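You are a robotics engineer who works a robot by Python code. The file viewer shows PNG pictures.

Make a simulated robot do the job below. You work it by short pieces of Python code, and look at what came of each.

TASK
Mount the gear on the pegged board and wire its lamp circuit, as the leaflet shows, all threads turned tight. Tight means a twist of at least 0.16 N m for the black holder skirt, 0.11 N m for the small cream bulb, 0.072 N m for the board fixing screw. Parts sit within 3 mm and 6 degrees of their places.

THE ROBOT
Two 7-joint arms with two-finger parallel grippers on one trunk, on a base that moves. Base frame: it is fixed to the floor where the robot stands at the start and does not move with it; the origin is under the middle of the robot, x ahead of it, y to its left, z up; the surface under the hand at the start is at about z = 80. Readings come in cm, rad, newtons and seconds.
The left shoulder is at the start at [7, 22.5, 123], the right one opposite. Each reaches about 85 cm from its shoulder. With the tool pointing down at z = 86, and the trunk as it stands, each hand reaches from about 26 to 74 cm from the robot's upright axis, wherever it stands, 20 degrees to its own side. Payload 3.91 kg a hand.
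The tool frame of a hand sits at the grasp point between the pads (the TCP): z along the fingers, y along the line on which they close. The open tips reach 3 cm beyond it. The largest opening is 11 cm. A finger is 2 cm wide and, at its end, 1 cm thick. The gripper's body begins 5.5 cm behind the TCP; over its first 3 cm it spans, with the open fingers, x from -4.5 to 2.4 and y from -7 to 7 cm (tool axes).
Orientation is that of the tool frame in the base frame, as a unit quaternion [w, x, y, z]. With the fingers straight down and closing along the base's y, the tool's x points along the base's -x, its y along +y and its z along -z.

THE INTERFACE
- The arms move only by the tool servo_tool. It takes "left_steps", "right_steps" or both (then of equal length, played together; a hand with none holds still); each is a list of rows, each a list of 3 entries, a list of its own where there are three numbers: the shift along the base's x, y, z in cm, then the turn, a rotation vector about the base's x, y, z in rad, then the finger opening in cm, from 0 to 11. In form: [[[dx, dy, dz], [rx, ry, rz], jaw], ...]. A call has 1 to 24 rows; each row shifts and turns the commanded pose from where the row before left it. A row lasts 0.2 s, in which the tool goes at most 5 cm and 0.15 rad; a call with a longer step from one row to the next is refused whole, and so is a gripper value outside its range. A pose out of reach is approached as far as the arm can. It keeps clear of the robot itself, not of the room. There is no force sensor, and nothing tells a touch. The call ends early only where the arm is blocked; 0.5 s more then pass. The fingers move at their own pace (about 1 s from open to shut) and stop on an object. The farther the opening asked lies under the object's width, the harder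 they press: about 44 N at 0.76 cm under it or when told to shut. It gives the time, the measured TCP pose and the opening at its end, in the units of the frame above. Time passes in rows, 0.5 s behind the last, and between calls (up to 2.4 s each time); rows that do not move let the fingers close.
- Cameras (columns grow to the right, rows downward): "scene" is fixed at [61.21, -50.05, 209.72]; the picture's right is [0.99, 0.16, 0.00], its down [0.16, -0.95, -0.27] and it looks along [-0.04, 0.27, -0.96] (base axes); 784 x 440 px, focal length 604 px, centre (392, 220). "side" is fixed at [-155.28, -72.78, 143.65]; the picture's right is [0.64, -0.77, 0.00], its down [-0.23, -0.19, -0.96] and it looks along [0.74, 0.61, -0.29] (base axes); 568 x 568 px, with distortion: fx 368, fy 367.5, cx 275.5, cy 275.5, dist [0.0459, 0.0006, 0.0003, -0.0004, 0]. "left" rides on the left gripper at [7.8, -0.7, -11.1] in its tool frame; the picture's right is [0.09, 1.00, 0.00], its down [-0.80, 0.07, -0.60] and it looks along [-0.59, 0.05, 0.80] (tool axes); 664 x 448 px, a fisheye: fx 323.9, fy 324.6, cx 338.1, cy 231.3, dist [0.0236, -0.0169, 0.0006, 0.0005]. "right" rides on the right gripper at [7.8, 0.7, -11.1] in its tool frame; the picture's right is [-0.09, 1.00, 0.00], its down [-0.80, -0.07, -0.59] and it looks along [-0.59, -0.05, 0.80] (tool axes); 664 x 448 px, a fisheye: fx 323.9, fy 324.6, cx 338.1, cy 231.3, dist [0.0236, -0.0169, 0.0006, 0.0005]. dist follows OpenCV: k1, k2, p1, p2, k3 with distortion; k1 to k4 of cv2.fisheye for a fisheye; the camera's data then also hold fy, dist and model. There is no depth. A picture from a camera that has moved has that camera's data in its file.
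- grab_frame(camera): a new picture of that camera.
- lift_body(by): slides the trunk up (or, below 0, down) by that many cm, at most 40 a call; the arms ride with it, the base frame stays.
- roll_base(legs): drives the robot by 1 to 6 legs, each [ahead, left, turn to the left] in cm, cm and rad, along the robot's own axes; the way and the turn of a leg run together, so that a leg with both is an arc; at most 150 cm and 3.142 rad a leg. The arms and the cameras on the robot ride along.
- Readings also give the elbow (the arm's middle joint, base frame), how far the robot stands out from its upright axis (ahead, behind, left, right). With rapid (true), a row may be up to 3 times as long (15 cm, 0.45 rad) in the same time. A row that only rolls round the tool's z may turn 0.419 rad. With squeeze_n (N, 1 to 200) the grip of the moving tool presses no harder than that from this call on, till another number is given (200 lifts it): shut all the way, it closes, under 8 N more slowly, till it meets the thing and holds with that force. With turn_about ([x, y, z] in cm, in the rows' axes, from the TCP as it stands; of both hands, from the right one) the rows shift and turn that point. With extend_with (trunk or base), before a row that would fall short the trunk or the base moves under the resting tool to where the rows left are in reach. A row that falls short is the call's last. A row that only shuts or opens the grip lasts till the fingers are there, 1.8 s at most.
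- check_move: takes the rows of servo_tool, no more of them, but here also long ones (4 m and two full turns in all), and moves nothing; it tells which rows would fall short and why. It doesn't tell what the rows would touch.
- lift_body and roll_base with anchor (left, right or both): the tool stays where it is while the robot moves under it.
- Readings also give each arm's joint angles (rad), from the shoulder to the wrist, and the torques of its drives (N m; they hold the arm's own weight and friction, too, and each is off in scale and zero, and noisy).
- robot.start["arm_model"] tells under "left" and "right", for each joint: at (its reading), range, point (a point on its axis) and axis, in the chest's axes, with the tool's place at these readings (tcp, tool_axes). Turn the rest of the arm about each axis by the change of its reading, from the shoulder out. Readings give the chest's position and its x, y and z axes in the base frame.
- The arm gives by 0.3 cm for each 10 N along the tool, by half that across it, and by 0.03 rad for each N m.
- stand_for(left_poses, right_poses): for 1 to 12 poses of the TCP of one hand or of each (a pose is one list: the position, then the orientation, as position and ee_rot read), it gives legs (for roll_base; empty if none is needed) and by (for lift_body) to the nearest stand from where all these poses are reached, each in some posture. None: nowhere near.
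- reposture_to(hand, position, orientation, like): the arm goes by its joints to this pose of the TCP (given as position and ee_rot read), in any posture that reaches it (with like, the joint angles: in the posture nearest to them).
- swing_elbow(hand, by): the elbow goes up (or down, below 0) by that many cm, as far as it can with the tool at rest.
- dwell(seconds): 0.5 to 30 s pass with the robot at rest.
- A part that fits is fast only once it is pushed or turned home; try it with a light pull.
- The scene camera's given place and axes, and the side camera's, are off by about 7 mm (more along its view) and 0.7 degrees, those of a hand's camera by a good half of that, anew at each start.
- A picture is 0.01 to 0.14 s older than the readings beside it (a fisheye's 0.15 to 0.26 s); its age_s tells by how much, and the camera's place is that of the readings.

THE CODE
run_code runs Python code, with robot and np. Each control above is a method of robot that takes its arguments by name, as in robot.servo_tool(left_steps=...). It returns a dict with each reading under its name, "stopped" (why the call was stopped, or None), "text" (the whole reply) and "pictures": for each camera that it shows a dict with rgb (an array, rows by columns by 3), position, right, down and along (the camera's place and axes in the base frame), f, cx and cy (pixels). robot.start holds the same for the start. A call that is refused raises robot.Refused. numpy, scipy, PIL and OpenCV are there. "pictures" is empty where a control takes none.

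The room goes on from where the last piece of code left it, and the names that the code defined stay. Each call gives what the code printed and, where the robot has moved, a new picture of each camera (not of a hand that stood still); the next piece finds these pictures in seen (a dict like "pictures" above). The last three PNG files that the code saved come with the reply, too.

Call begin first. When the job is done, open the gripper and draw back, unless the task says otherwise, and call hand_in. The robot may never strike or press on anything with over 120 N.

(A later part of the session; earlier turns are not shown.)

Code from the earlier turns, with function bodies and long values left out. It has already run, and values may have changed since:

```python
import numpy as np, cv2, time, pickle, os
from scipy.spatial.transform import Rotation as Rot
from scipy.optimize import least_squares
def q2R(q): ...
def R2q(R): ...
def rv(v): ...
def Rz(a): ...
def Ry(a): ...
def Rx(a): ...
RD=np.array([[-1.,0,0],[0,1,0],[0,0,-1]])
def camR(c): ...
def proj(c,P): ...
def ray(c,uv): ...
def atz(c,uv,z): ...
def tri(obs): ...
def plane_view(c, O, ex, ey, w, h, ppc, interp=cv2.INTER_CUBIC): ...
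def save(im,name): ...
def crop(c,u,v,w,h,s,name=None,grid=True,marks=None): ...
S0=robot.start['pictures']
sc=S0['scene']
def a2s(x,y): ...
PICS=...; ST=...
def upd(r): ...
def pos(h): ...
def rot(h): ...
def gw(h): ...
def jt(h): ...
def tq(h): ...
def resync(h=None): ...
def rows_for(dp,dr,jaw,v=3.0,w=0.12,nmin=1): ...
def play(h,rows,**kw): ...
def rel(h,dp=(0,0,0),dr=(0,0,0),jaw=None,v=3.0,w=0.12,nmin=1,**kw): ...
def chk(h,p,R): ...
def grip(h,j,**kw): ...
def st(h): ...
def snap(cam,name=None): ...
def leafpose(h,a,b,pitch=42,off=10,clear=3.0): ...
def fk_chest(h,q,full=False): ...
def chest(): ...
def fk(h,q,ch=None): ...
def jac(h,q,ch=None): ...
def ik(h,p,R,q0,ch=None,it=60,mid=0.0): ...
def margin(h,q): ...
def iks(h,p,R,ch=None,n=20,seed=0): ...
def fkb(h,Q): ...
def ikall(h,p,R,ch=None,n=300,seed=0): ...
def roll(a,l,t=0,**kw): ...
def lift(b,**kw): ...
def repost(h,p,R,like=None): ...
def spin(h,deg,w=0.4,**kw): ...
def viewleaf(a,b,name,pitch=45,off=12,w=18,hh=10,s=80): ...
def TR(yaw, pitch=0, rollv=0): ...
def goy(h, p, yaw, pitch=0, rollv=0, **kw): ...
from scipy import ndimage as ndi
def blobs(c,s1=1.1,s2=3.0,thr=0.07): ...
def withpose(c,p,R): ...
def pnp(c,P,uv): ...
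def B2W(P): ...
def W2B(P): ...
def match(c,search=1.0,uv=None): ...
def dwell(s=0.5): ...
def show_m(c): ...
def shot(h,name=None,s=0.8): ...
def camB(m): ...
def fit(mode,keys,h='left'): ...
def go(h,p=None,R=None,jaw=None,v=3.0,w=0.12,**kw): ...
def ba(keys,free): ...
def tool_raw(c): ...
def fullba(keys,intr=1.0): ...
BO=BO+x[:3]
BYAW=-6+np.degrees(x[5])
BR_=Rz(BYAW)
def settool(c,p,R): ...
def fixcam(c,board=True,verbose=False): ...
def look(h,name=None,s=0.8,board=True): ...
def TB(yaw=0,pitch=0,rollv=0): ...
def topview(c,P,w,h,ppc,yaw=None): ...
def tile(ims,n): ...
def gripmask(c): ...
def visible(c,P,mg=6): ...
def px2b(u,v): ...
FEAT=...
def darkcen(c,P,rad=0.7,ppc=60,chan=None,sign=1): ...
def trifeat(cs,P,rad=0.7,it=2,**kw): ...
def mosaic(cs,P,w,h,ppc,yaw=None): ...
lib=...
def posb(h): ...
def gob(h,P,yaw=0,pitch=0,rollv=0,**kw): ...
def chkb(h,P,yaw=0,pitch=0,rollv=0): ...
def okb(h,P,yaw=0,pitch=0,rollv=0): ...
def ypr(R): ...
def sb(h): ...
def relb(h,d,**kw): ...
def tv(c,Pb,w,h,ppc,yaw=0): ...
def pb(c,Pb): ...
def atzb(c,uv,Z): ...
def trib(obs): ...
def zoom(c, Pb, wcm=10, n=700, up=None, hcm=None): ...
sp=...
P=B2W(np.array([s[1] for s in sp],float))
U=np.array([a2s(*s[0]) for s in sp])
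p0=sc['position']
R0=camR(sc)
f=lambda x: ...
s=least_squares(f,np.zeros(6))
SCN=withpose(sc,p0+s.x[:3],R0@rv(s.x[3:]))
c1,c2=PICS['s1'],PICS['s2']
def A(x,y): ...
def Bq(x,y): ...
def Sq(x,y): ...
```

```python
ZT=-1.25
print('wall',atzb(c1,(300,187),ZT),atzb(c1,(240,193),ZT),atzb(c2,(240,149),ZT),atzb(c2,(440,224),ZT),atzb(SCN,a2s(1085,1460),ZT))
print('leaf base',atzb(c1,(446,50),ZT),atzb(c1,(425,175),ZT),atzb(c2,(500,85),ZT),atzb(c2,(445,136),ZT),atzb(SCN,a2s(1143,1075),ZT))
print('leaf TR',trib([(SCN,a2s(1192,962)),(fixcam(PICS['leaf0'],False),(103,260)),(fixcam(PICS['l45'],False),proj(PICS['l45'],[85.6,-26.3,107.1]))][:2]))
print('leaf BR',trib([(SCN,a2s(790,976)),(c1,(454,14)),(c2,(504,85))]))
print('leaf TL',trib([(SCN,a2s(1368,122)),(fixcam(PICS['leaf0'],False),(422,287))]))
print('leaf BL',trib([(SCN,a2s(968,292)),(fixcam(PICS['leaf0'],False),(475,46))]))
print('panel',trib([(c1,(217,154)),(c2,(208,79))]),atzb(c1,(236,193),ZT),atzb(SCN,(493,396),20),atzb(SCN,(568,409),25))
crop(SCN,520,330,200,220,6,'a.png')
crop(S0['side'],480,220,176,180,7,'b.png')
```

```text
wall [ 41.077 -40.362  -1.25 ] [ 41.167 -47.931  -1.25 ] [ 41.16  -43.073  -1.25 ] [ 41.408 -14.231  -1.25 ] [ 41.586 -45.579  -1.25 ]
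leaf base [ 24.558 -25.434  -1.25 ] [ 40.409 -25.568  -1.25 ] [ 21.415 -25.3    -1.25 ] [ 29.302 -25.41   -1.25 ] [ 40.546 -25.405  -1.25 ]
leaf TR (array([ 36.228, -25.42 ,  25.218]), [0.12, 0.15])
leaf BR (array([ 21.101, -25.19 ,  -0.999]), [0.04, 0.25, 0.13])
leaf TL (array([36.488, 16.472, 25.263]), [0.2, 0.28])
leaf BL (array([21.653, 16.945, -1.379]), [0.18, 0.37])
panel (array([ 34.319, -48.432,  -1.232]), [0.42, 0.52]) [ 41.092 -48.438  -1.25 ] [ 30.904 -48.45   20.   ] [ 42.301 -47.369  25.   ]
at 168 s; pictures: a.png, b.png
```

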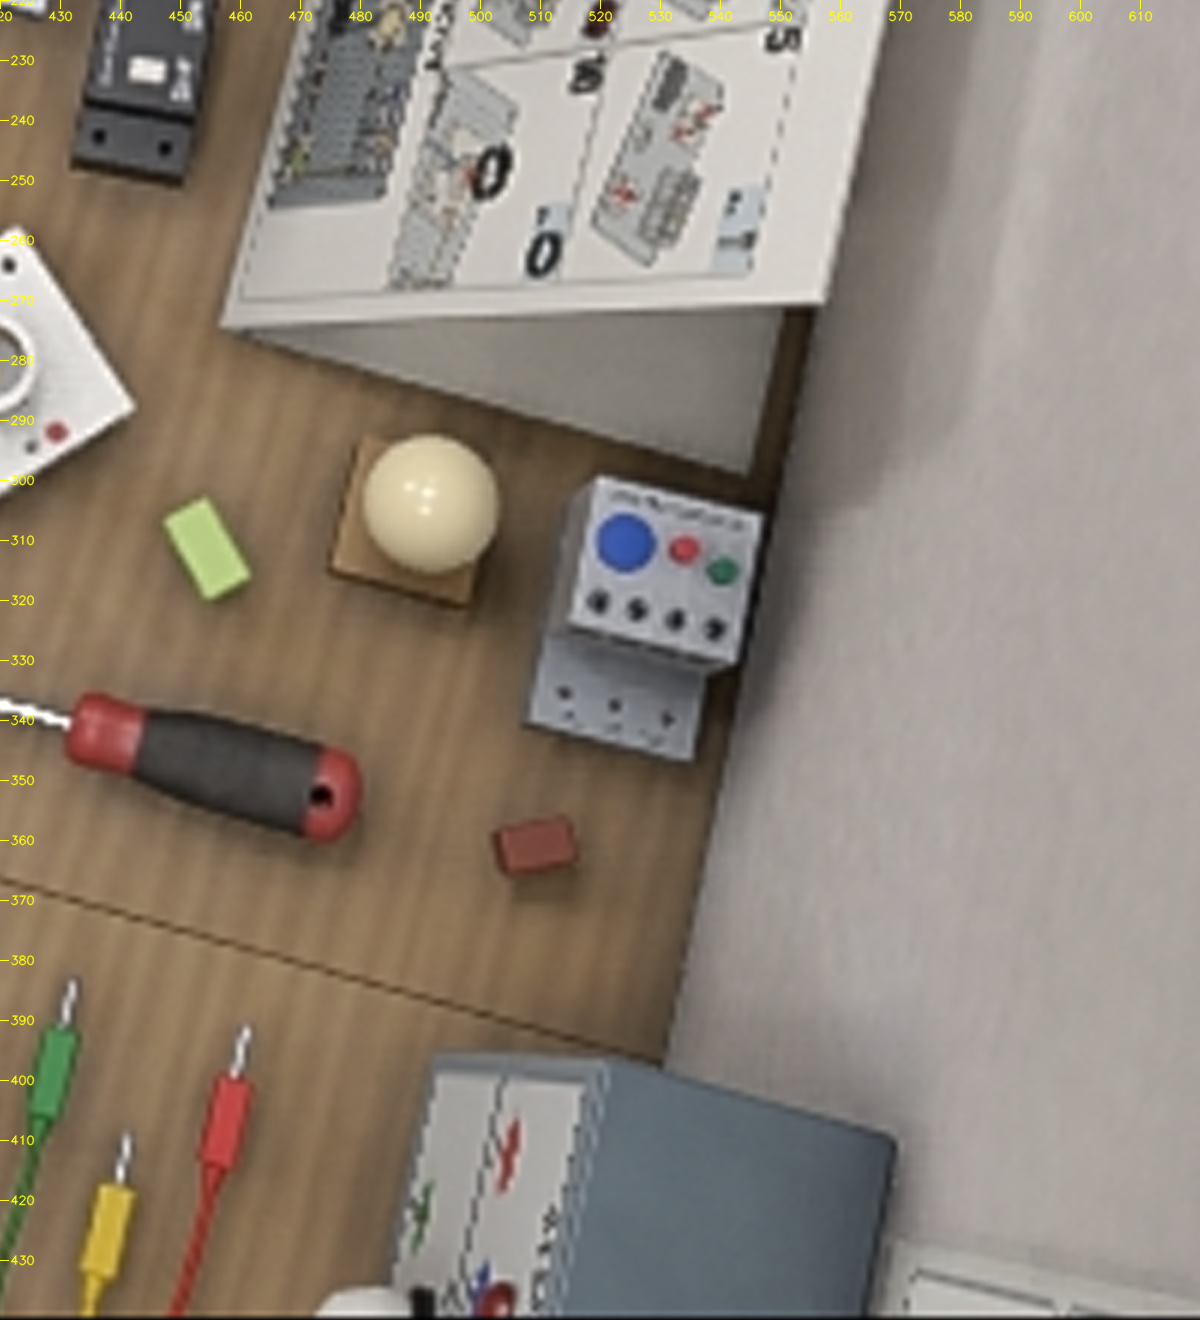

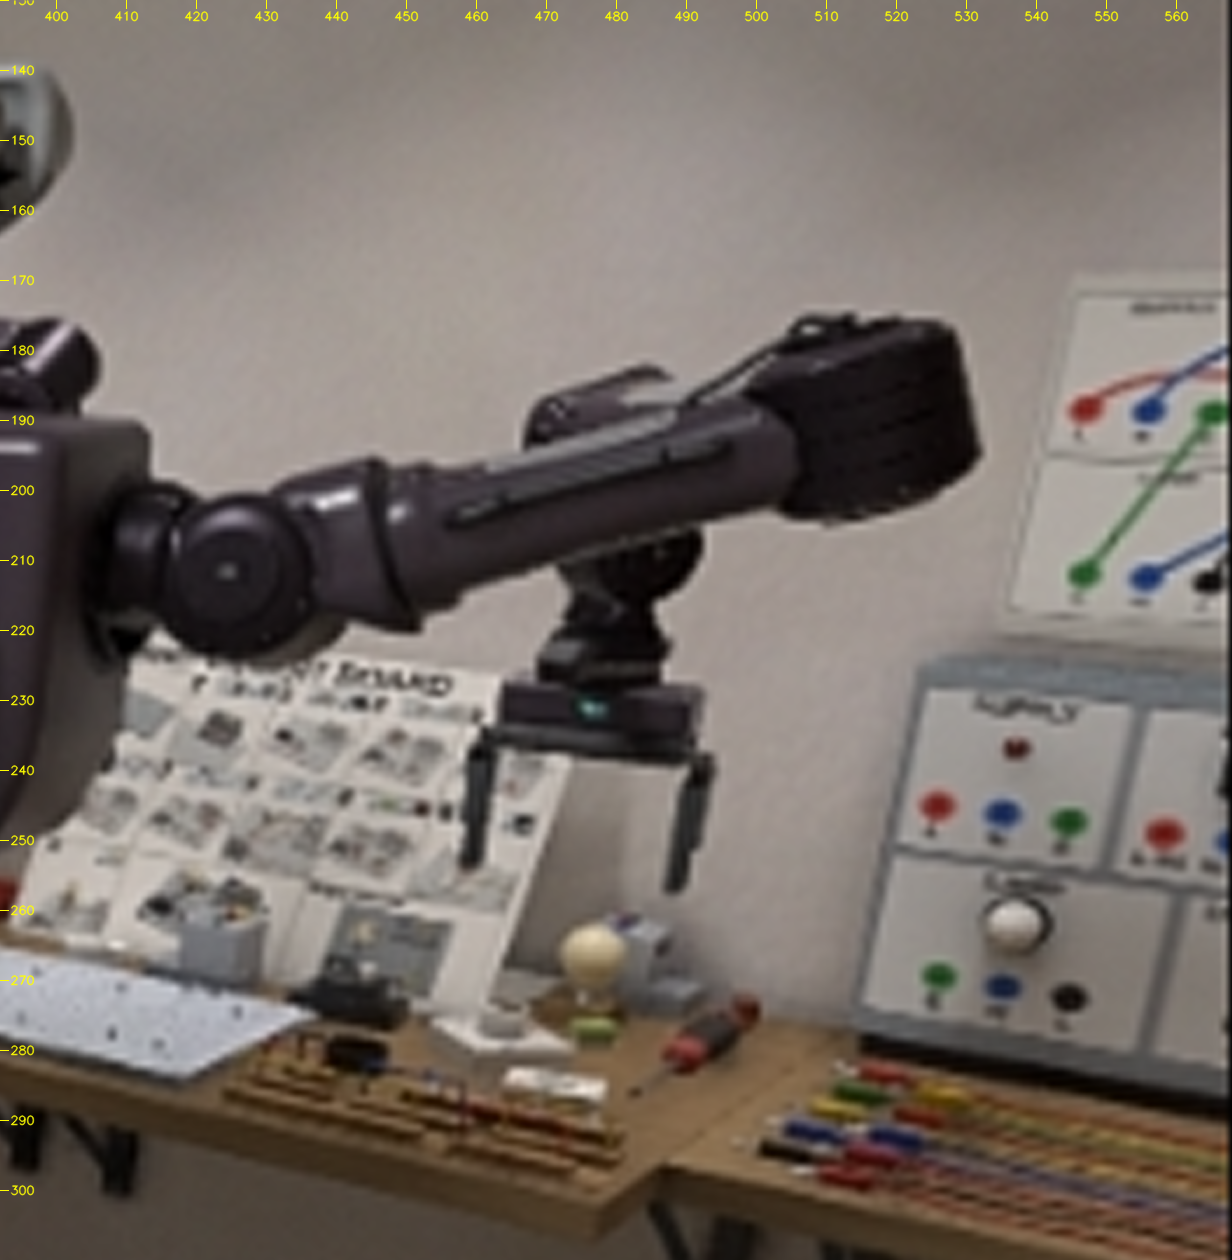

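```python
gob('right',[14,-36,17],10,-5)
print(okb('right',[5,-18,16],0), okb('left',[5,6,26],-90,-72))
if okb('right',[5,-18,16],0) and okb('left',[5,6,26],-90,-72):
    gob('right',[5,-18,16],0,jaw=7); gob('left',[5,6,26],-90,-72)
    cL=look('left','g0'); cR=look('right','g0r'); sb('left'); sb('right')
```

```text
True True
left B [ 4.776  5.986 25.985] yaw,pitch,roll [-89.789 -71.968   0.055] gw 11.01 q [ 2.138  1.45  -2.316  1.747 -0.627  1.175  0.799] t 176.9
right B [  5.194 -17.954  16.085] yaw,pitch,roll [ 0.007 -0.349 -0.096] gw 7.0 q [ 1.833  0.096 -1.841  1.555 -1.328  0.257  3.025] t 176.9
at 177 s; pictures: scene, right, left, side
```

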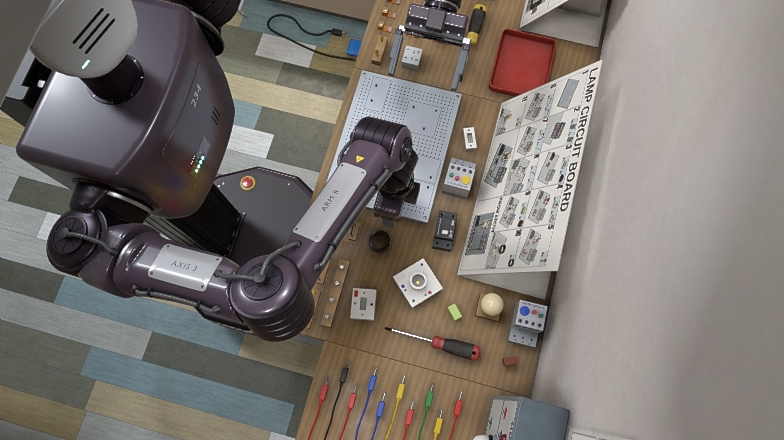

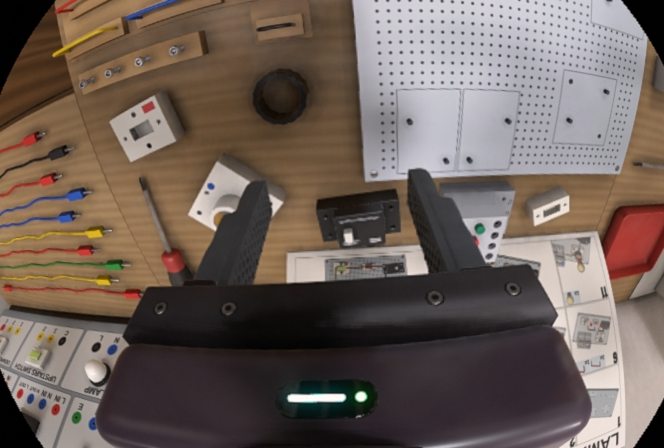

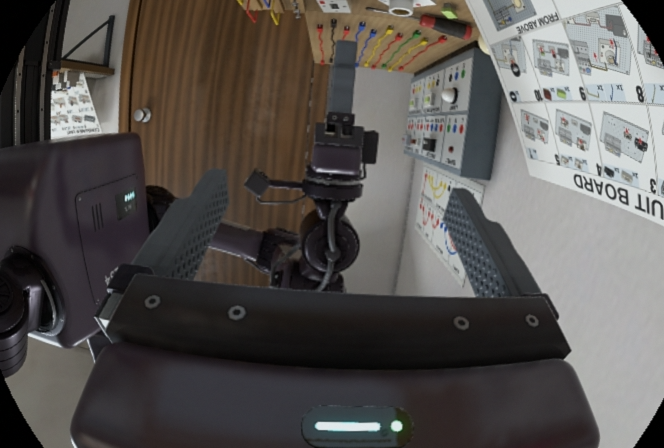

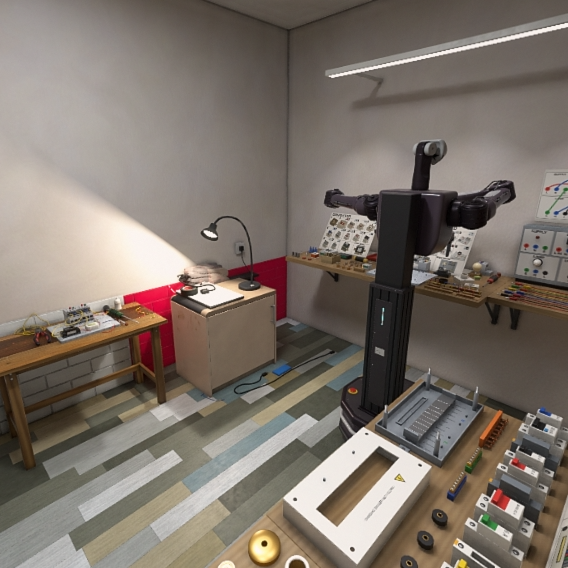

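```python
def gridimg(im,ppc,x0,y0,sx=1,sy=1,step=1,lab=2):
    # x0,y0: coordinate at the picture's centre ; sx,sy: sign
    o=im.copy(); H,W=o.shape[:2]; ov=o.copy()
    for k in np.arange(-200,200)*step:
        X=int(round(W/2+(k-x0)*sx*ppc)); Y=int(round(H/2+(k-y0)*sy*ppc)); big=abs(k/lab-round(k/lab))<1e-6
        if 0<=X<W:
            cv2.line(ov,(X,0),(X,H),(0,255,255),1)
            if big: cv2.putText(o,'%g'%round(k,2),(X+2,12),0,0.42,(255,255,0),1,cv2.LINE_AA); cv2.putText(ov,'%g'%round(k,2),(X+2,12),0,0.42,(255,255,0),1,cv2.LINE_AA)
        if 0<=Y<H:
            cv2.line(ov,(0,Y),(W,Y),(0,255,255),1)
            if big: cv2.putText(o,'%g'%round(k,2),(2,Y-2),0,0.42,(255,255,0),1,cv2.LINE_AA); cv2.putText(ov,'%g'%round(k,2),(2,Y-2),0,0.42,(255,255,0),1,cv2.LINE_AA)
    return cv2.addWeighted(o,0.78,ov,0.22,0)
def gam(im,g=0.6): return (255*(im/255.)**g).astype(np.uint8)
P1,R1=cR['P'],cR['R']
a=gridimg(gam(plane_view(cL,P1+R1@[2,0,-10],R1[:,0],R1[:,2],22,30,34)),34,2,-10)
gob('right',[5,-18,16],90); cL2=look('left','g1'); cR2=look('right','g1r'); P2,R2=cR2['P'],cR2['R']
b=gridimg(gam(plane_view(cL2,P2+R2@[-1,0,-10],R2[:,1],R2[:,2],22,30,34)),34,0,-10)
save(np.hstack([a,b]),'a.png')
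```

```text
at 182 s; pictures: scene, right, side, a.png
```

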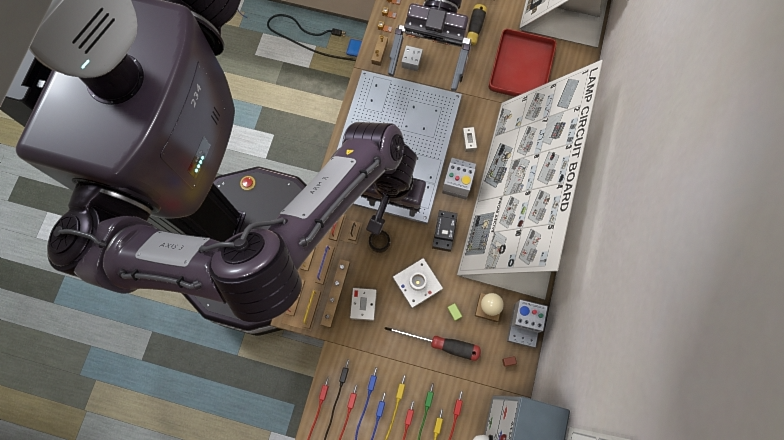

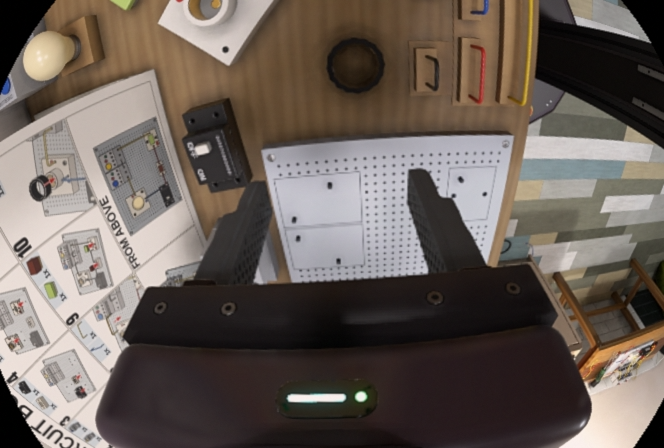

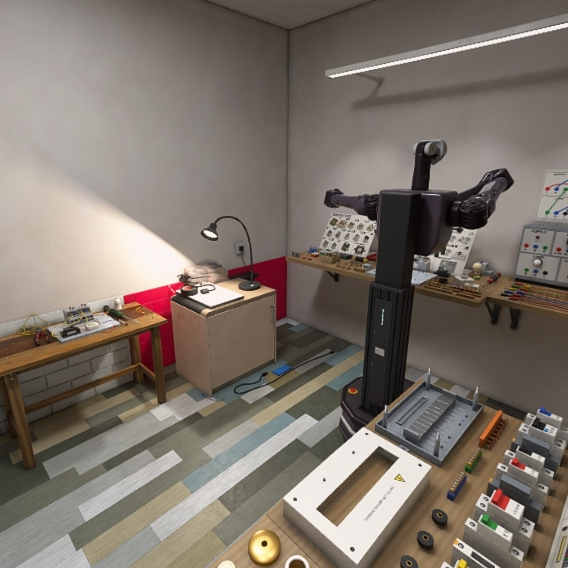

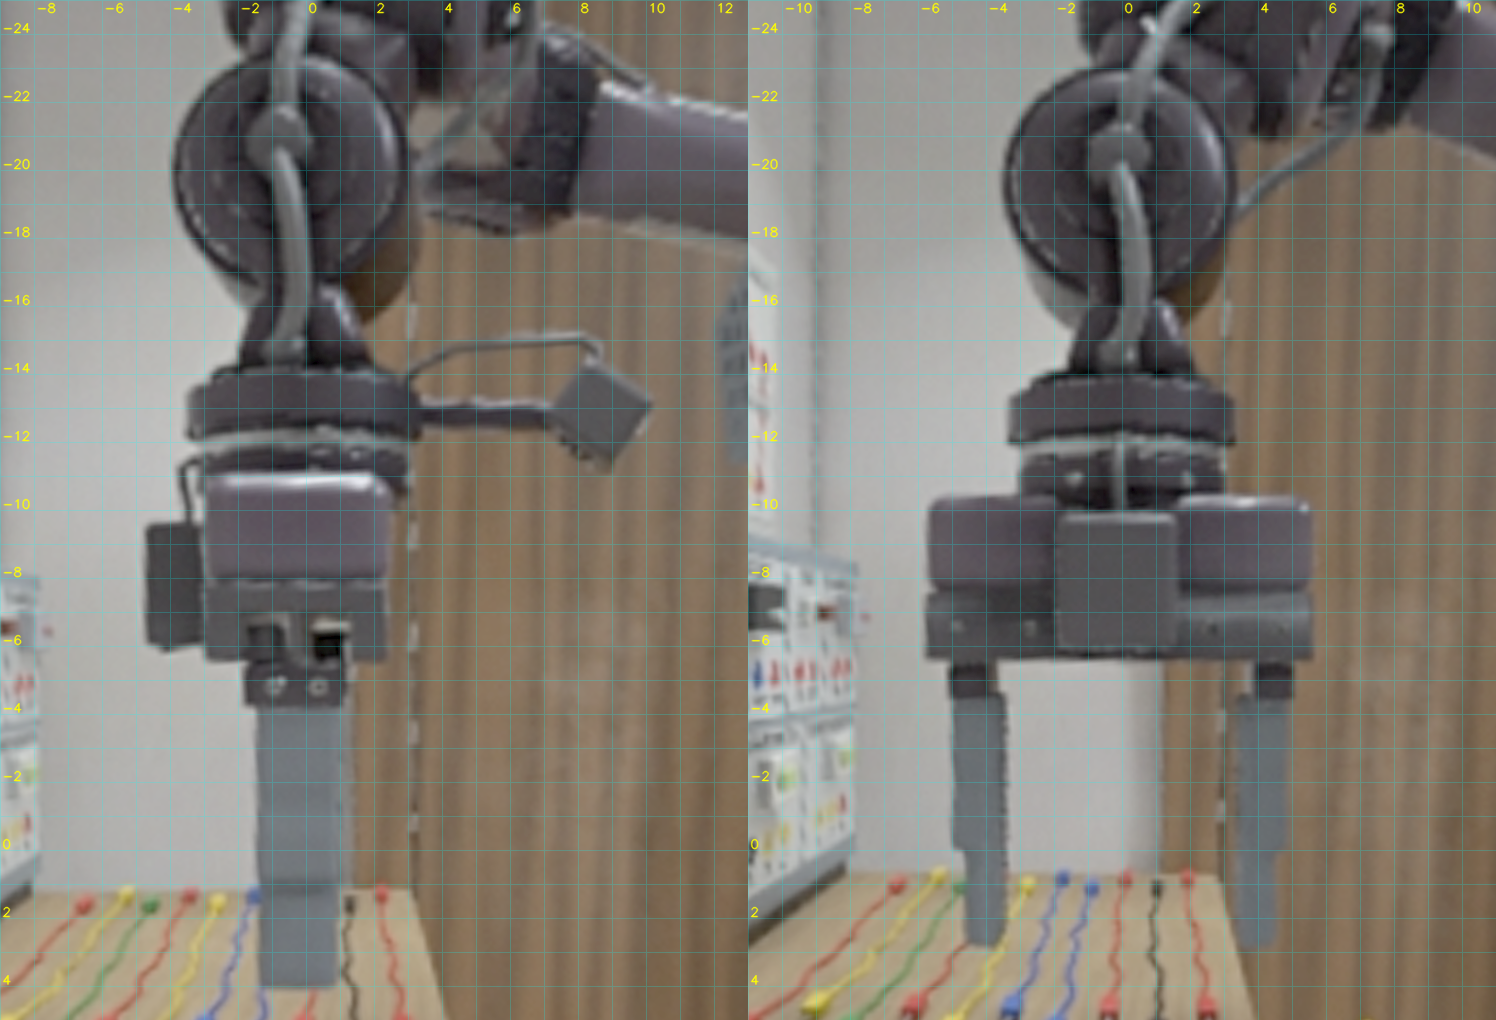

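```python
def toolview(c,O,ex,ey,w,h,ppc):
    return plane_view(c,c['P']+c['R']@np.array(O,float),c['R']@np.array(ex,float),c['R']@np.array(ey,float),w,h,ppc)
ims=[]
for c in (cR2,PICS['cl9']):
    g=c['gw']/2
    for sg in (-1,1):
        ims.append(gridimg(gam(toolview(c,[1,sg*g,1.5],[0,1,0],[0,0,1],4,5,90)),90,sg*g,1.5,step=0.5,lab=1))
for c in (cR2,PICS['cl9']):
    g=c['gw']/2
    for sg in (-1,1):
        ims.append(gridimg(gam(toolview(c,[0,sg*g,1.5],[1,0,0],[0,0,1],4,5,90)),90,0,1.5,step=0.5,lab=1))
save(tile(ims,4),'a.png'); print(cR2['gw'],cR2['nd'],cR2.get('dx'),cR['nd'],cR.get('dx'))
```

```text
7.0 145 [ 0.033  0.059 -0.003] 356 [-0.049 -0.     0.013]
at 182 s; pictures: a.png
```

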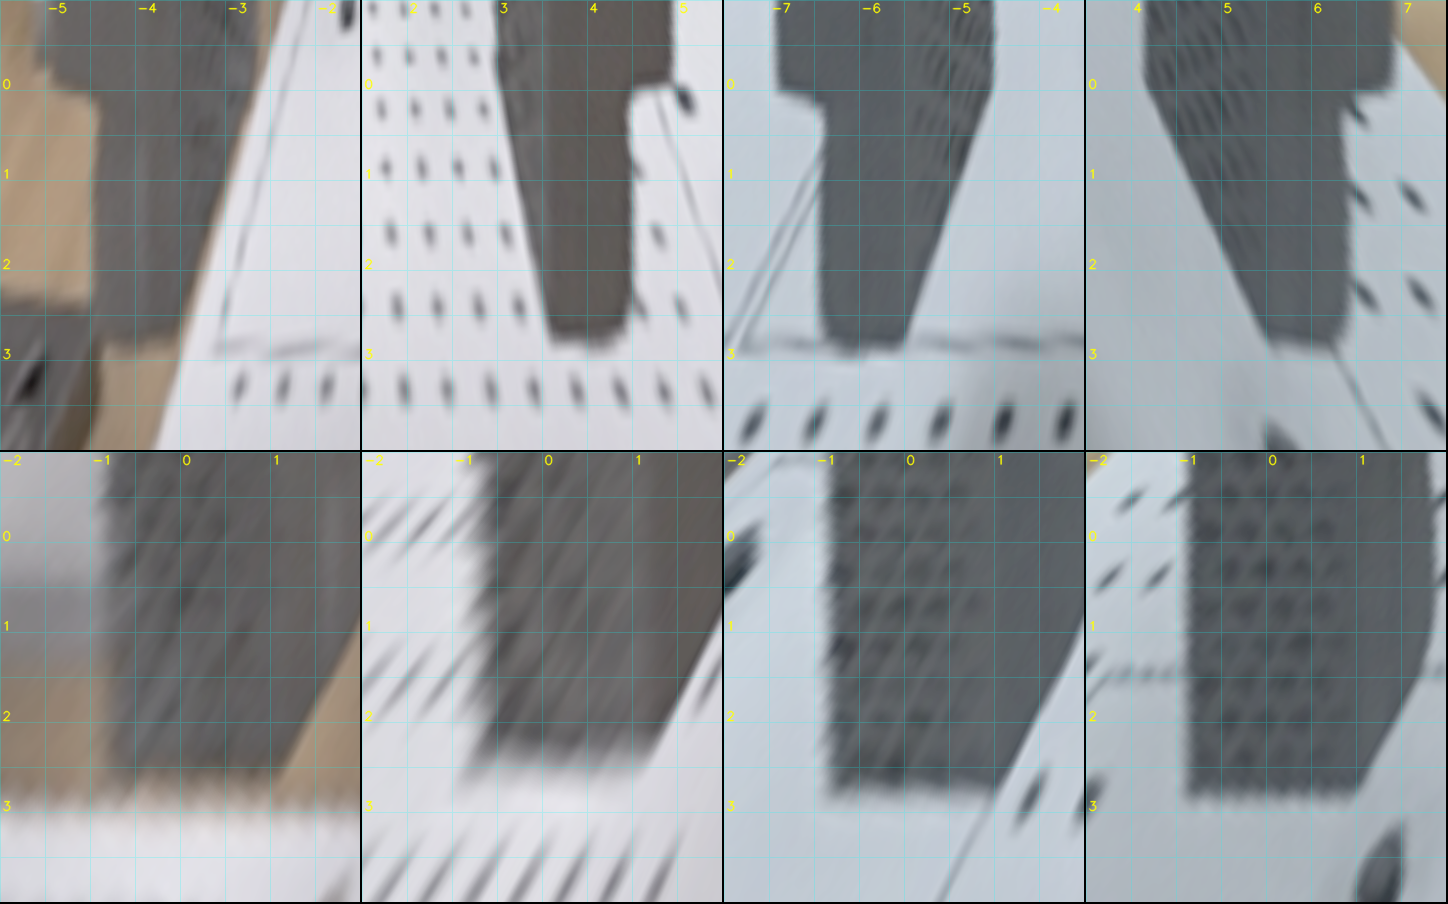

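```python
gob('left',[5,16,20],-60,-10)
def survey(h,poses,pre):
    out=[]
    for i,(P,y,pt,ro) in enumerate(poses):
        if okb(h,P,y,pt,ro):
            gob(h,P,y,pt,ro,jaw=11); c=look(h,pre+str(i)); out.append(pre+str(i)); print(pre+str(i),c['nd'],end='; ')
    return out
KA=survey('right',[([13,-20,11],80,0,0),([13,-15,10],20,0,0),([12,-17,11],125,0,0)],'a')
gob('right',[8,-34,15],60)
KB=survey('left',[([12,4,11],-80,0,0),([13,-4,11],-10,0,0),([13,-10,12],-5,0,0),([14,7.5,8],-5,0,0),([14,9,9],-90,0,0),([12,2,11],-130,0,0)],'b')
save(tile([PICS[k]['rgb'][:290,80:580] for k in KA+KB],3),'a.png')
```

```text
a0 97; a1 229; a2 74; b0 315; b1 120; b2 136; b3 119; b4 270; b5 292;
at 214 s; pictures: scene, right, left, side, a.png
```

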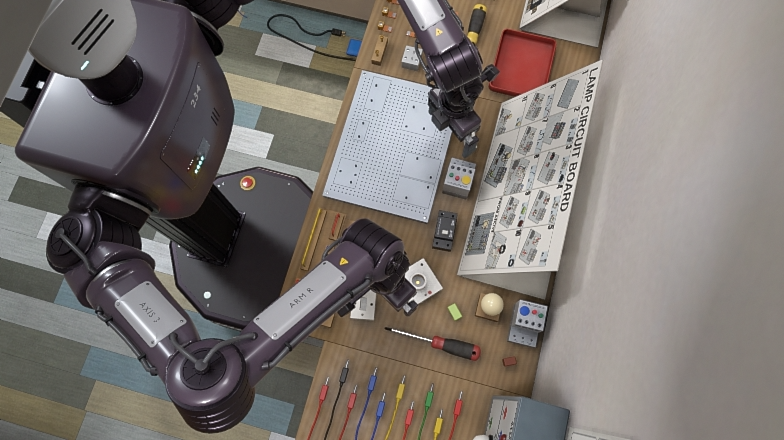

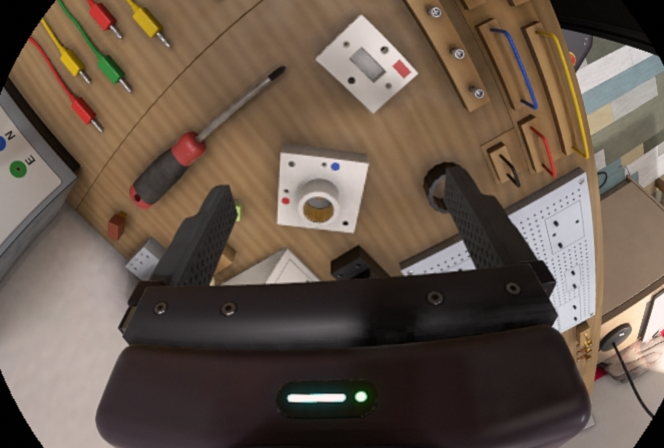

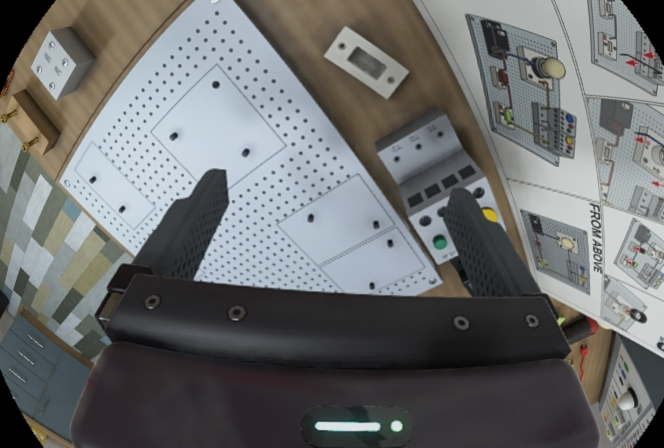

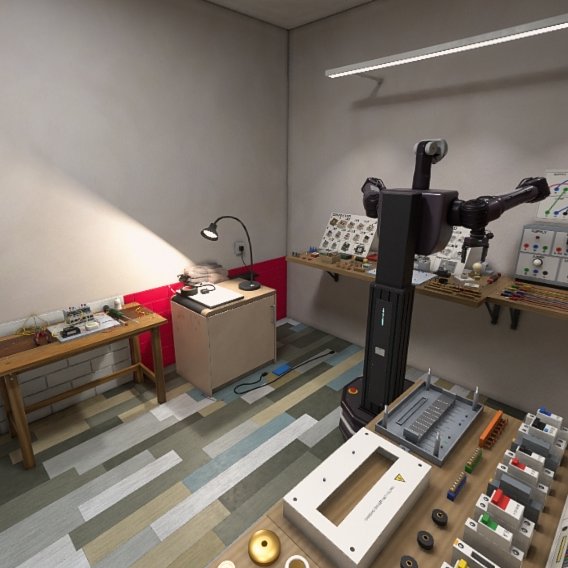

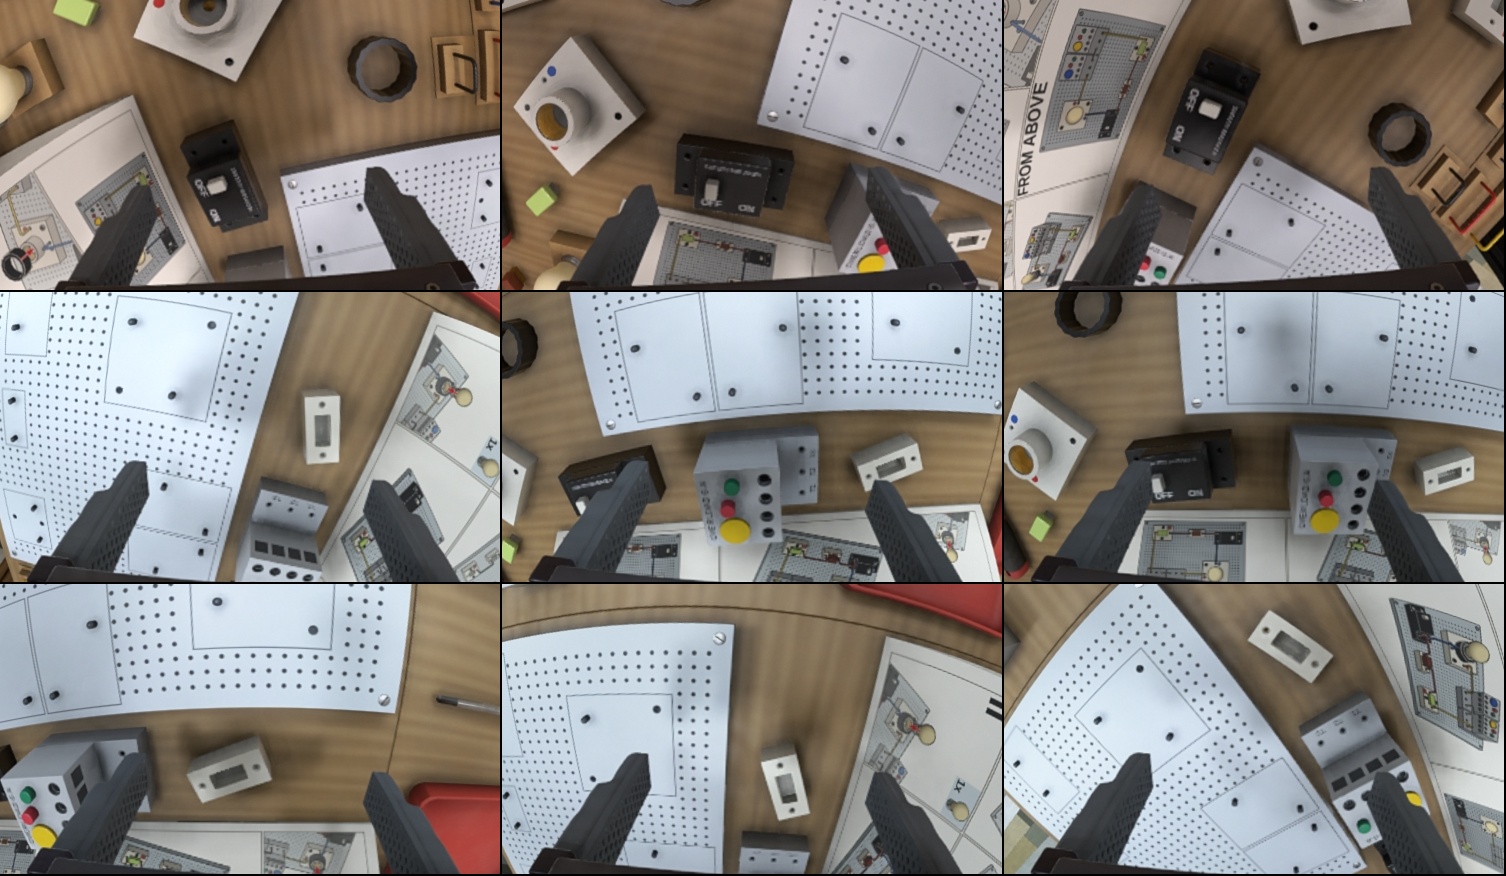

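```python
lib = r'''
class M:
    def __init__(s,cam=None): s.P=[]; s.T=[]; s.boxes=[]; s.cyls=[]; s.cam=cam
    def line(s,a,b,n=10,m=0.08):
        a=np.array(a,float); b=np.array(b,float); t=np.linspace(m,1-m,n)[:,None]
        s.P.append(a+(b-a)*t); s.T.append(np.tile((b-a)/(np.linalg.norm(b-a)+1e-9),(n,1)))
    def circle(s,x,y,z,r,n=12):
        a=np.arange(n)*2*np.pi/n; s.P.append(np.c_[x+r*np.cos(a),y+r*np.sin(a),np.full(n,z)]); s.T.append(np.c_[-np.sin(a),np.cos(a),0*a])
    def rect(s,x0,x1,y0,y1,z,n=10):
        c=[(x0,y0,z),(x1,y0,z),(x1,y1,z),(x0,y1,z)]
        for i in range(4): s.line(c[i],c[(i+1)%4],n)
    def solid(s,x0,x1,y0,y1,z0,z1): s.boxes.append(np.array([[x0,y0,z0],[x1,y1,z1]],float))
    def box(s,x0,x1,y0,y1,z0,z1,n=10,nz=4,bottom=True):
        s.solid(x0,x1,y0,y1,z0,z1); s.rect(x0,x1,y0,y1,z1,n)
        if bottom: s.rect(x0,x1,y0,y1,z0,n)
        for x in (x0,x1):
            for y in (y0,y1): s.line((x,y,z0),(x,y,z1),nz,0.2)
    def prism(s,prof,a0,a1,axis=1,n=10):
        f=(lambda p,a:(p[0],a,p[1])) if axis==1 else (lambda p,a:(a,p[0],p[1]))
        for i,p in enumerate(prof):
            q=prof[(i+1)%len(prof)]; s.line(f(p,a0),f(p,a1),n)
            for a in (a0,a1): s.line(f(p,a),f(q,a),n,0.12)
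    def side(s,x,y,r,z0,z1,n=5,r1=None):
        d=s.cam[:2]-np.array([x,y]); D=np.linalg.norm(d); a=np.arctan2(d[1],d[0]); b=np.arccos(min(r/max(D,1e-6),1)); r1=r if r1 is None else r1
        for t in (a+b,a-b): s.line((x+r*np.cos(t),y+r*np.sin(t),z0),(x+r1*np.cos(t),y+r1*np.sin(t),z1),n,0.15)
    def cyl(s,x,y,r,z0,z1,n=16,ns=4,bottom=True,top=True):
        s.cyls.append((x,y,r,z0,z1))
        if top: s.circle(x,y,z1,r,n)
        if bottom: s.circle(x,y,z0,r,n)
        if ns: s.side(x,y,r,z0,z1,ns)
    def rod(s,a,b,r,n=10,m=0.08):
        a=np.array(a,float); b=np.array(b,float); u=np.cross(b-a,(a+b)/2-s.cam); u/=np.linalg.norm(u)
        s.line(a+u*r,b+u*r,n,m); s.line(a-u*r,b-u*r,n,m)
    def sphere(s,c,r,n=30):
        c=np.array(c,float); d=s.cam-c; D=np.linalg.norm(d); d/=D; u=np.cross(d,[0.3,0.5,0.81]); u/=np.linalg.norm(u); v=np.cross(d,u)
        a=np.arange(n)*2*np.pi/n; rr=r*np.sqrt(1-(r/D)**2)
        s.P.append(c+d*r*r/D+rr*(np.cos(a)[:,None]*u+np.sin(a)[:,None]*v)); s.T.append(-np.sin(a)[:,None]*u+np.cos(a)[:,None]*v)
    def pts(s): return np.vstack(s.P),np.vstack(s.T)
def hitbox(o,P,b,e=0.015):
    lo=b[0]+e; hi=b[1]-e; d=P-o; d=np.where(np.abs(d)<1e-9,1e-9,d)
    t0=(lo-o)/d; t1=(hi-o)/d; a=np.minimum(t0,t1).max(1); z=np.maximum(t0,t1).min(1)
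    return (a<z)&(a<1)&(z>0)
def hitcyl(o,P,c,e=0.015):
    x,y,r,z0,z1=c; r=r-e; d=P-o; oo=o[:2]-[x,y]; A=(d[:,:2]**2).sum(1)+1e-12; B=d[:,:2]@oo; C=oo@oo-r*r; D=B*B-A*C; s=np.sqrt(np.maximum(D,0))
    dz=np.where(np.abs(d[:,2])<1e-9,1e-9,d[:,2]); t0=(z0+e-o[2])/dz; t1=(z1-e-o[2])/dz
    a=np.maximum((-B-s)/A,np.minimum(t0,t1)); z=np.minimum((-B+s)/A,np.maximum(t0,t1)); return (D>0)&(a<z)&(a<1)&(z>0)
def handboxes(g,m=0.0):
    g=g/2; B=[]
    for sg in (-1,1):
        for t,z0,z1 in ((1.05,0,2.85),(1.5,-5.6,0.3)):
            y=sorted([sg*(g-m),sg*(g+t+m)]); B.append(np.array([[-1-m,y[0],z0],[1+m,y[1],z1+m]]))
    B+= [np.array([[-2.35-m,-5.5-m,-10.4],[2.35+m,5.5+m,-5.5+m]]),np.array([[-4.5-m,-1.7-m,-9.8],[-2.3,1.7+m,-5.9+m]])]
    return B
def model_vis(c,m,p,R,mg=0.12,extra=()):
    P,T=m.pts(); W=p+P@R.T; vis=np.ones(len(P),bool)
    for b in m.boxes: vis&=~hitbox(m.cam,P,b)
    for cy in m.cyls: vis&=~hitcyl(m.cam,P,cy)
    o=np.array(c['position']); hands=list(c.get('occ',[]))+([(c['P'],c['R'],c['gw'])] if 'P' in c else [])
    for hp,hR,g in hands:
        for b in handboxes(g,mg): vis&=~hitbox(hR.T@(o-hp),(W-hp)@hR,b)
    for fn,d,ep,eR in extra:
        mm=fn(d,eR.T@(o-ep)); Q=(W-ep)@eR
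        for b in mm.boxes: vis&=~hitbox(mm.cam,Q,b)
        for cy in mm.cyls: vis&=~hitcyl(mm.cam,Q,cy)
    uv=proj(c,W); H,Wd=c['rgb'].shape[:2]
    vis&=(uv[:,0]>5)&(uv[:,0]<Wd-6)&(uv[:,1]>5)&(uv[:,1]<H-6)
    if 'P' in c: vis&=np.hypot(uv[:,0]-338,uv[:,1]-231)<345
    t=proj(c,W+0.02*T@R.T)-uv; t/=np.linalg.norm(t,axis=1)[:,None]+1e-12
    return uv,t,vis
def findedge(c,uv,t,r,thr=2.5):
    if 'fl' not in c: c['fl']=cv2.GaussianBlur((255*(c['rgb']/255.)**c.get('gam',1.0)).astype(np.float32),(0,0),0.55)
    n=np.c_[-t[:,1],t[:,0]]; s=np.arange(-r-1,r+1.01,0.25); prof=0
    for k in (-1.2,0,1.2):
        Q=uv[:,None]+n[:,None]*s[None,:,None]+k*t[:,None]
        prof=prof+np.stack([ndi.map_coordinates(c['fl'][...,j],[Q[...,1],Q[...,0]],order=1,mode='nearest') for j in range(3)],-1)/3
    g=np.linalg.norm(prof[:,4:]-prof[:,:-4],axis=2)/np.sqrt(3); ss=s[2:-2]; g=ndi.gaussian_filter1d(g,1.0,axis=1)
    lm=np.zeros(g.shape,bool); lm[:,1:-1]=(g[:,1:-1]>=g[:,2:])&(g[:,1:-1]>g[:,:-2])
    sc=np.where(lm&(g>thr),np.minimum(g,14)*np.exp(-ss**2/(2*(r*0.7)**2)),0); i=sc.argmax(1); ok=sc.max(1)>0; i=np.clip(i,1,g.shape[1]-2); a=np.arange(len(g))
    den=g[a,i-1]-2*g[a,i]+g[a,i+1]; off=np.clip(0.5*(g[a,i-1]-g[a,i+1])/np.where(np.abs(den)<1e-9,-1e-9,den),-1,1)
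    return uv+n*(ss[i]+0.25*off)[:,None],n,ok,g[a,i]
def frame_of(c,inhand):
    if inhand is None: return BO,BR_
    if c.get('hand')==inhand: return c['P'],c['R']
    return c['occ'][0][0],c['occ'][0][1]
def fitpart(fn,d,p,R,cams,free='xyw',dims=(),inhand=None,rs=(4,3,2,1.5,1.2),name=None,extra=(),prior=None,wcm=None,camshift=False,ncol=4,n=370,quiet=False,thr=2.5):
    d=dict(d); p=np.array(p,float); R=np.array(R,float); fi=['xyzuvw'.index(ch) for ch in free]; nd=len(dims); p00,R00=p.copy(),R.copy()
    cams=[dict(c) for c in cams]; CS=np.zeros((len(cams),3)); sh=[i for i,c in enumerate(cams) if camshift and c.get('nd',0)<40]
    def unpack(x):
        v=np.zeros(6); v[fi]=x[:len(fi)]; dd=dict(d)
        for j,k in enumerate(dims): dd[k]=d[k]+x[len(fi)+j]
        cs=CS.copy(); cs[sh]+=x[len(fi)+nd:].reshape(-1,3)
        return dd,p+v[:3],rv(v[3:])@R,cs
    def world(c,pp,RR,cs):
        o,F=frame_of(c,inhand); return o+F@pp-cs,F@RR
    for r in rs:
        obs=[]
        for i,c in enumerate(cams):
            wp,wR=world(c,p,R,CS[i]); m=fn(d,wR.T@(c['position']-wp)); uv,t,vis=model_vis(c,m,wp,wR,extra=extra)
            idx=np.nonzero(vis)[0]
            if len(idx)==0: obs.append(None); continue
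            e,nn,ok,g=findedge(c,uv[idx],t[idx],r,thr); obs.append((idx[ok],e[ok],nn[ok],np.minimum(g[ok]/8,1)**0.5))
        sig=max(0.25,r/5)
        def res(x):
            dd,pp,RR,cs=unpack(x); out=[]
            for i,(c,o) in enumerate(zip(cams,obs)):
                if o is None or len(o[0])==0: continue
                wp,wR=world(c,pp,RR,cs[i]); P,_=fn(dd,wR.T@(c['position']-wp)).pts()
                e=((proj(c,wp+P[o[0]]@wR.T)-o[1])*o[2]).sum(1)/sig
                out.append(o[3]*np.sign(e)*np.sqrt(np.log1p(e*e)))
            out.append(x*1e-2); out.append(cs[sh].ravel()/0.06*2)
            if prior is not None: out.append(np.r_[pp-p00,np.degrees(Rot.from_matrix(RR@R00.T).as_rotvec())]/np.array(prior)*2)
            return np.concatenate(out)
        s=least_squares(res,np.zeros(len(fi)+nd+3*len(sh)),x_scale='jac',max_nfev=12); d,p,R,CS=unpack(s.x)
    sd=np.sqrt(np.diag(np.linalg.pinv(s.jac.T@s.jac)))*1.5; ims=[]; info=[]
    for i,(c,o) in enumerate(zip(cams,obs)):
        wp,wR=world(c,p,R,CS[i]); m=fn(d,wR.T@(c['position']-wp)); uv,t,vis=model_vis(c,m,wp,wR,extra=extra)
        if o is not None and len(o[0]):
            e=((uv[o[0]]-o[1])*o[2]).sum(1); info.append('%d/%d:%.2f'%(len(e),vis.sum(),np.median(np.abs(e))))
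        else: info.append('-')
        if name:
            U=uv[vis] if vis.any() else uv; ce=(U.max(0)+U.min(0))/2; w=max((U.max(0)-U.min(0)).max()*1.15,30); sc_=n/w
            im=gam(crop(c,ce[0],ce[1],w,w,sc_,grid=False),0.75)
            for q in uv[vis]: cv2.circle(im,(int(round((q[0]-ce[0]+w/2)*sc_*16)),int(round((q[1]-ce[1]+w/2)*sc_*16))),18,(255,0,255),-1,cv2.LINE_AA,4)
            ims.append(im)
    if name: save(tile(ims,min(ncol,len(ims))),name)
    sdp=np.zeros(6); sdp[fi]=sd[:len(fi)]; sdp[3:]=np.degrees(sdp[3:])
    if not quiet: print('fit p',p,'zxy',Rot.from_matrix(R).as_euler('ZXY',degrees=True) if inhand is None else '',{k:round(float(d[k]),3) for k in dims},'sd',sdp,' '.join(info))
    return d,p,R
def relay(d,cam):
    m=M(cam); L=d['L']/2; W=d['W']/2; xs=d['xs']; h0=d['h0']; H=d['H']
    m.prism([(-L,0),(L,0),(L,H),(xs,H),(xs,h0),(-L,h0)],-W,W); m.solid(-L,L,-W,W,0,h0); m.solid(xs,L,-W,W,0,H)
    m.cyl(d['dx'],d['dy'],d['dr'],H,H+d['dh'],16,0,bottom=False)
    m.cyls+=[(2.1,-0.35,0.55,H,H+0.9),(1.7,-1.8,0.55,H,H+0.6)]
    for k in (-1.5,-.5,.5,1.5): m.circle(d['hx'],k*d['hp'],H,d['hr'],10)
    for k in (-1,0,1): m.circle(d['sx'],k*d['sp'],h0,d['sr'],8)
    return m
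'''
open('lib10.py','w').write(lib); exec(lib)
print(trib([(PICS['b1'],(80+735-502,531-292)),(PICS['b2'],(80+1324-1004,520-292))]))
DR=dict(L=8.0,W=5.6,xs=-1.05,h0=1.85,H=6.25,dx=2.0,dy=1.45,dr=1.0,dh=0.25,hx=-0.2,hp=1.3,hr=0.42,sx=-2.8,sp=1.8,sr=0.2)
cs=[PICS[k] for k in ('b0','b1','b2','b3','b5','a1','cr13','cl4')]
t0=time.time()
d,p,R=fitpart(relay,DR,[16.6,-3.1,ZT],Rz(-90),cs,rs=(8,6,4,3),name='a.png'); print(time.time()-t0)
```

```text
(array([17.8  , -6.249,  5.227]), [0.39, 0.38])
fit p [16.318 -3.214 -1.25 ] zxy [-90.47   0.     0.  ] {} sd [0.006 0.008 0.    0.    0.    0.158] 129/190:0.82 109/187:1.30 93/144:1.09 73/132:0.87 131/187:1.13 41/69:1.40 85/123:0.88 98/157:0.91
1.8337059020996094
at 214 s; pictures: a.png
```

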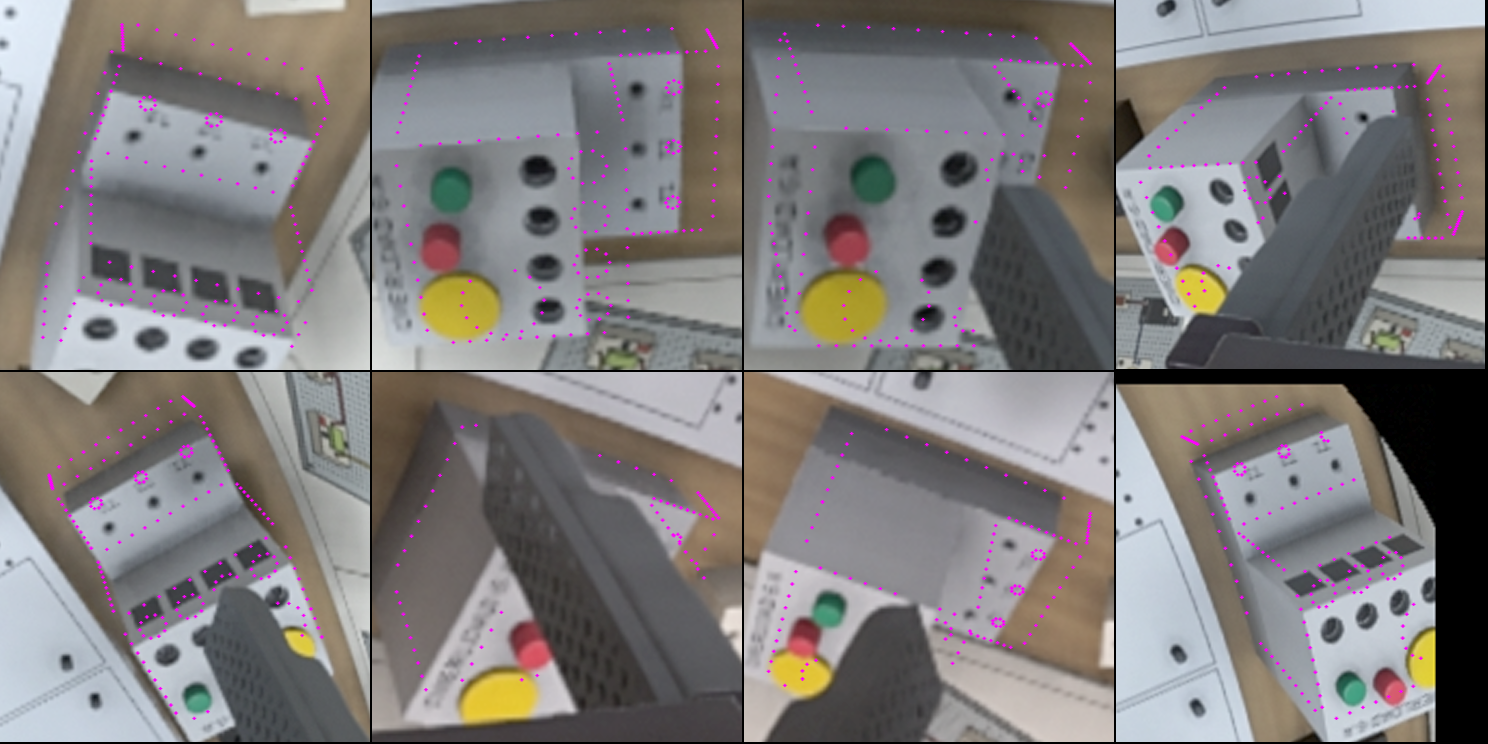

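```python
def relay(d,cam):
    m=M(cam); L=d['L']/2; W=d['W']/2; xs=d['xs']; h0=d['h0']; H=d['H']; W2=d['W2']/2; xb=d['xb']
    m.box(-L,L,-W,W,0,h0); m.box(xs,xb,-W2,W2,h0,H,nz=8,bottom=False); m.line((xs,-W2,h0),(xs,W2,h0))
    m.cyl(d['dx'],d['dy'],d['dr'],H,H+d['dh'],16,0,bottom=False)
    m.cyls+=[(2.1,-0.35,0.55,H,H+0.9),(1.7,-1.8,0.55,H,H+0.6)]
    for k in (-1.5,-.5,.5,1.5): m.circle(d['hx'],k*d['hp'],H,d['hr'],10)
    for k in (-1,0,1): m.circle(d['sx'],k*d['sp'],h0,d['sr'],8)
    return m
DR.update(W2=5.6,xb=4.0)
d,p,R=fitpart(relay,DR,[16.35,-4.3,ZT],Rz(-90),cs,rs=(5,4,3))
d,p,R=fitpart(relay,d,p,R,cs,free='xyzw',dims=list(DR),rs=(3,3,2,1.5,1.2),name='a.png')
```

```text
fit p [16.298 -4.251 -1.25 ] zxy [-90.471   0.      0.   ] {} sd [0.005 0.005 0.    0.    0.    0.101] 154/157:0.74 173/175:0.61 177/181:0.58 123/124:0.81 135/139:0.77 65/66:0.95 106/109:0.60 158/158:0.63
fit p [16.247 -4.23  -1.426] zxy [-90.668   0.      0.   ] {'L': 7.985, 'W': 5.566, 'xs': -0.99, 'h0': 2.153, 'H': 6.594, 'dx': 1.995, 'dy': 1.503, 'dr': 1.031, 'dh': 0.09, 'hx': -0.105, 'hp': 1.3, 'hr': 0.393, 'sx': -2.831, 'sp': 1.805, 'sr': 0.172, 'W2': 5.577, 'xb': 3.984} sd [0.003 0.004 0.014 0.    0.    0.044] 140/149:0.12 171/176:0.20 168/180:0.17 113/123:0.14 134/136:0.17 62/64:0.15 101/109:0.23 154/158:0.16
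at 214 s; pictures: a.png
```

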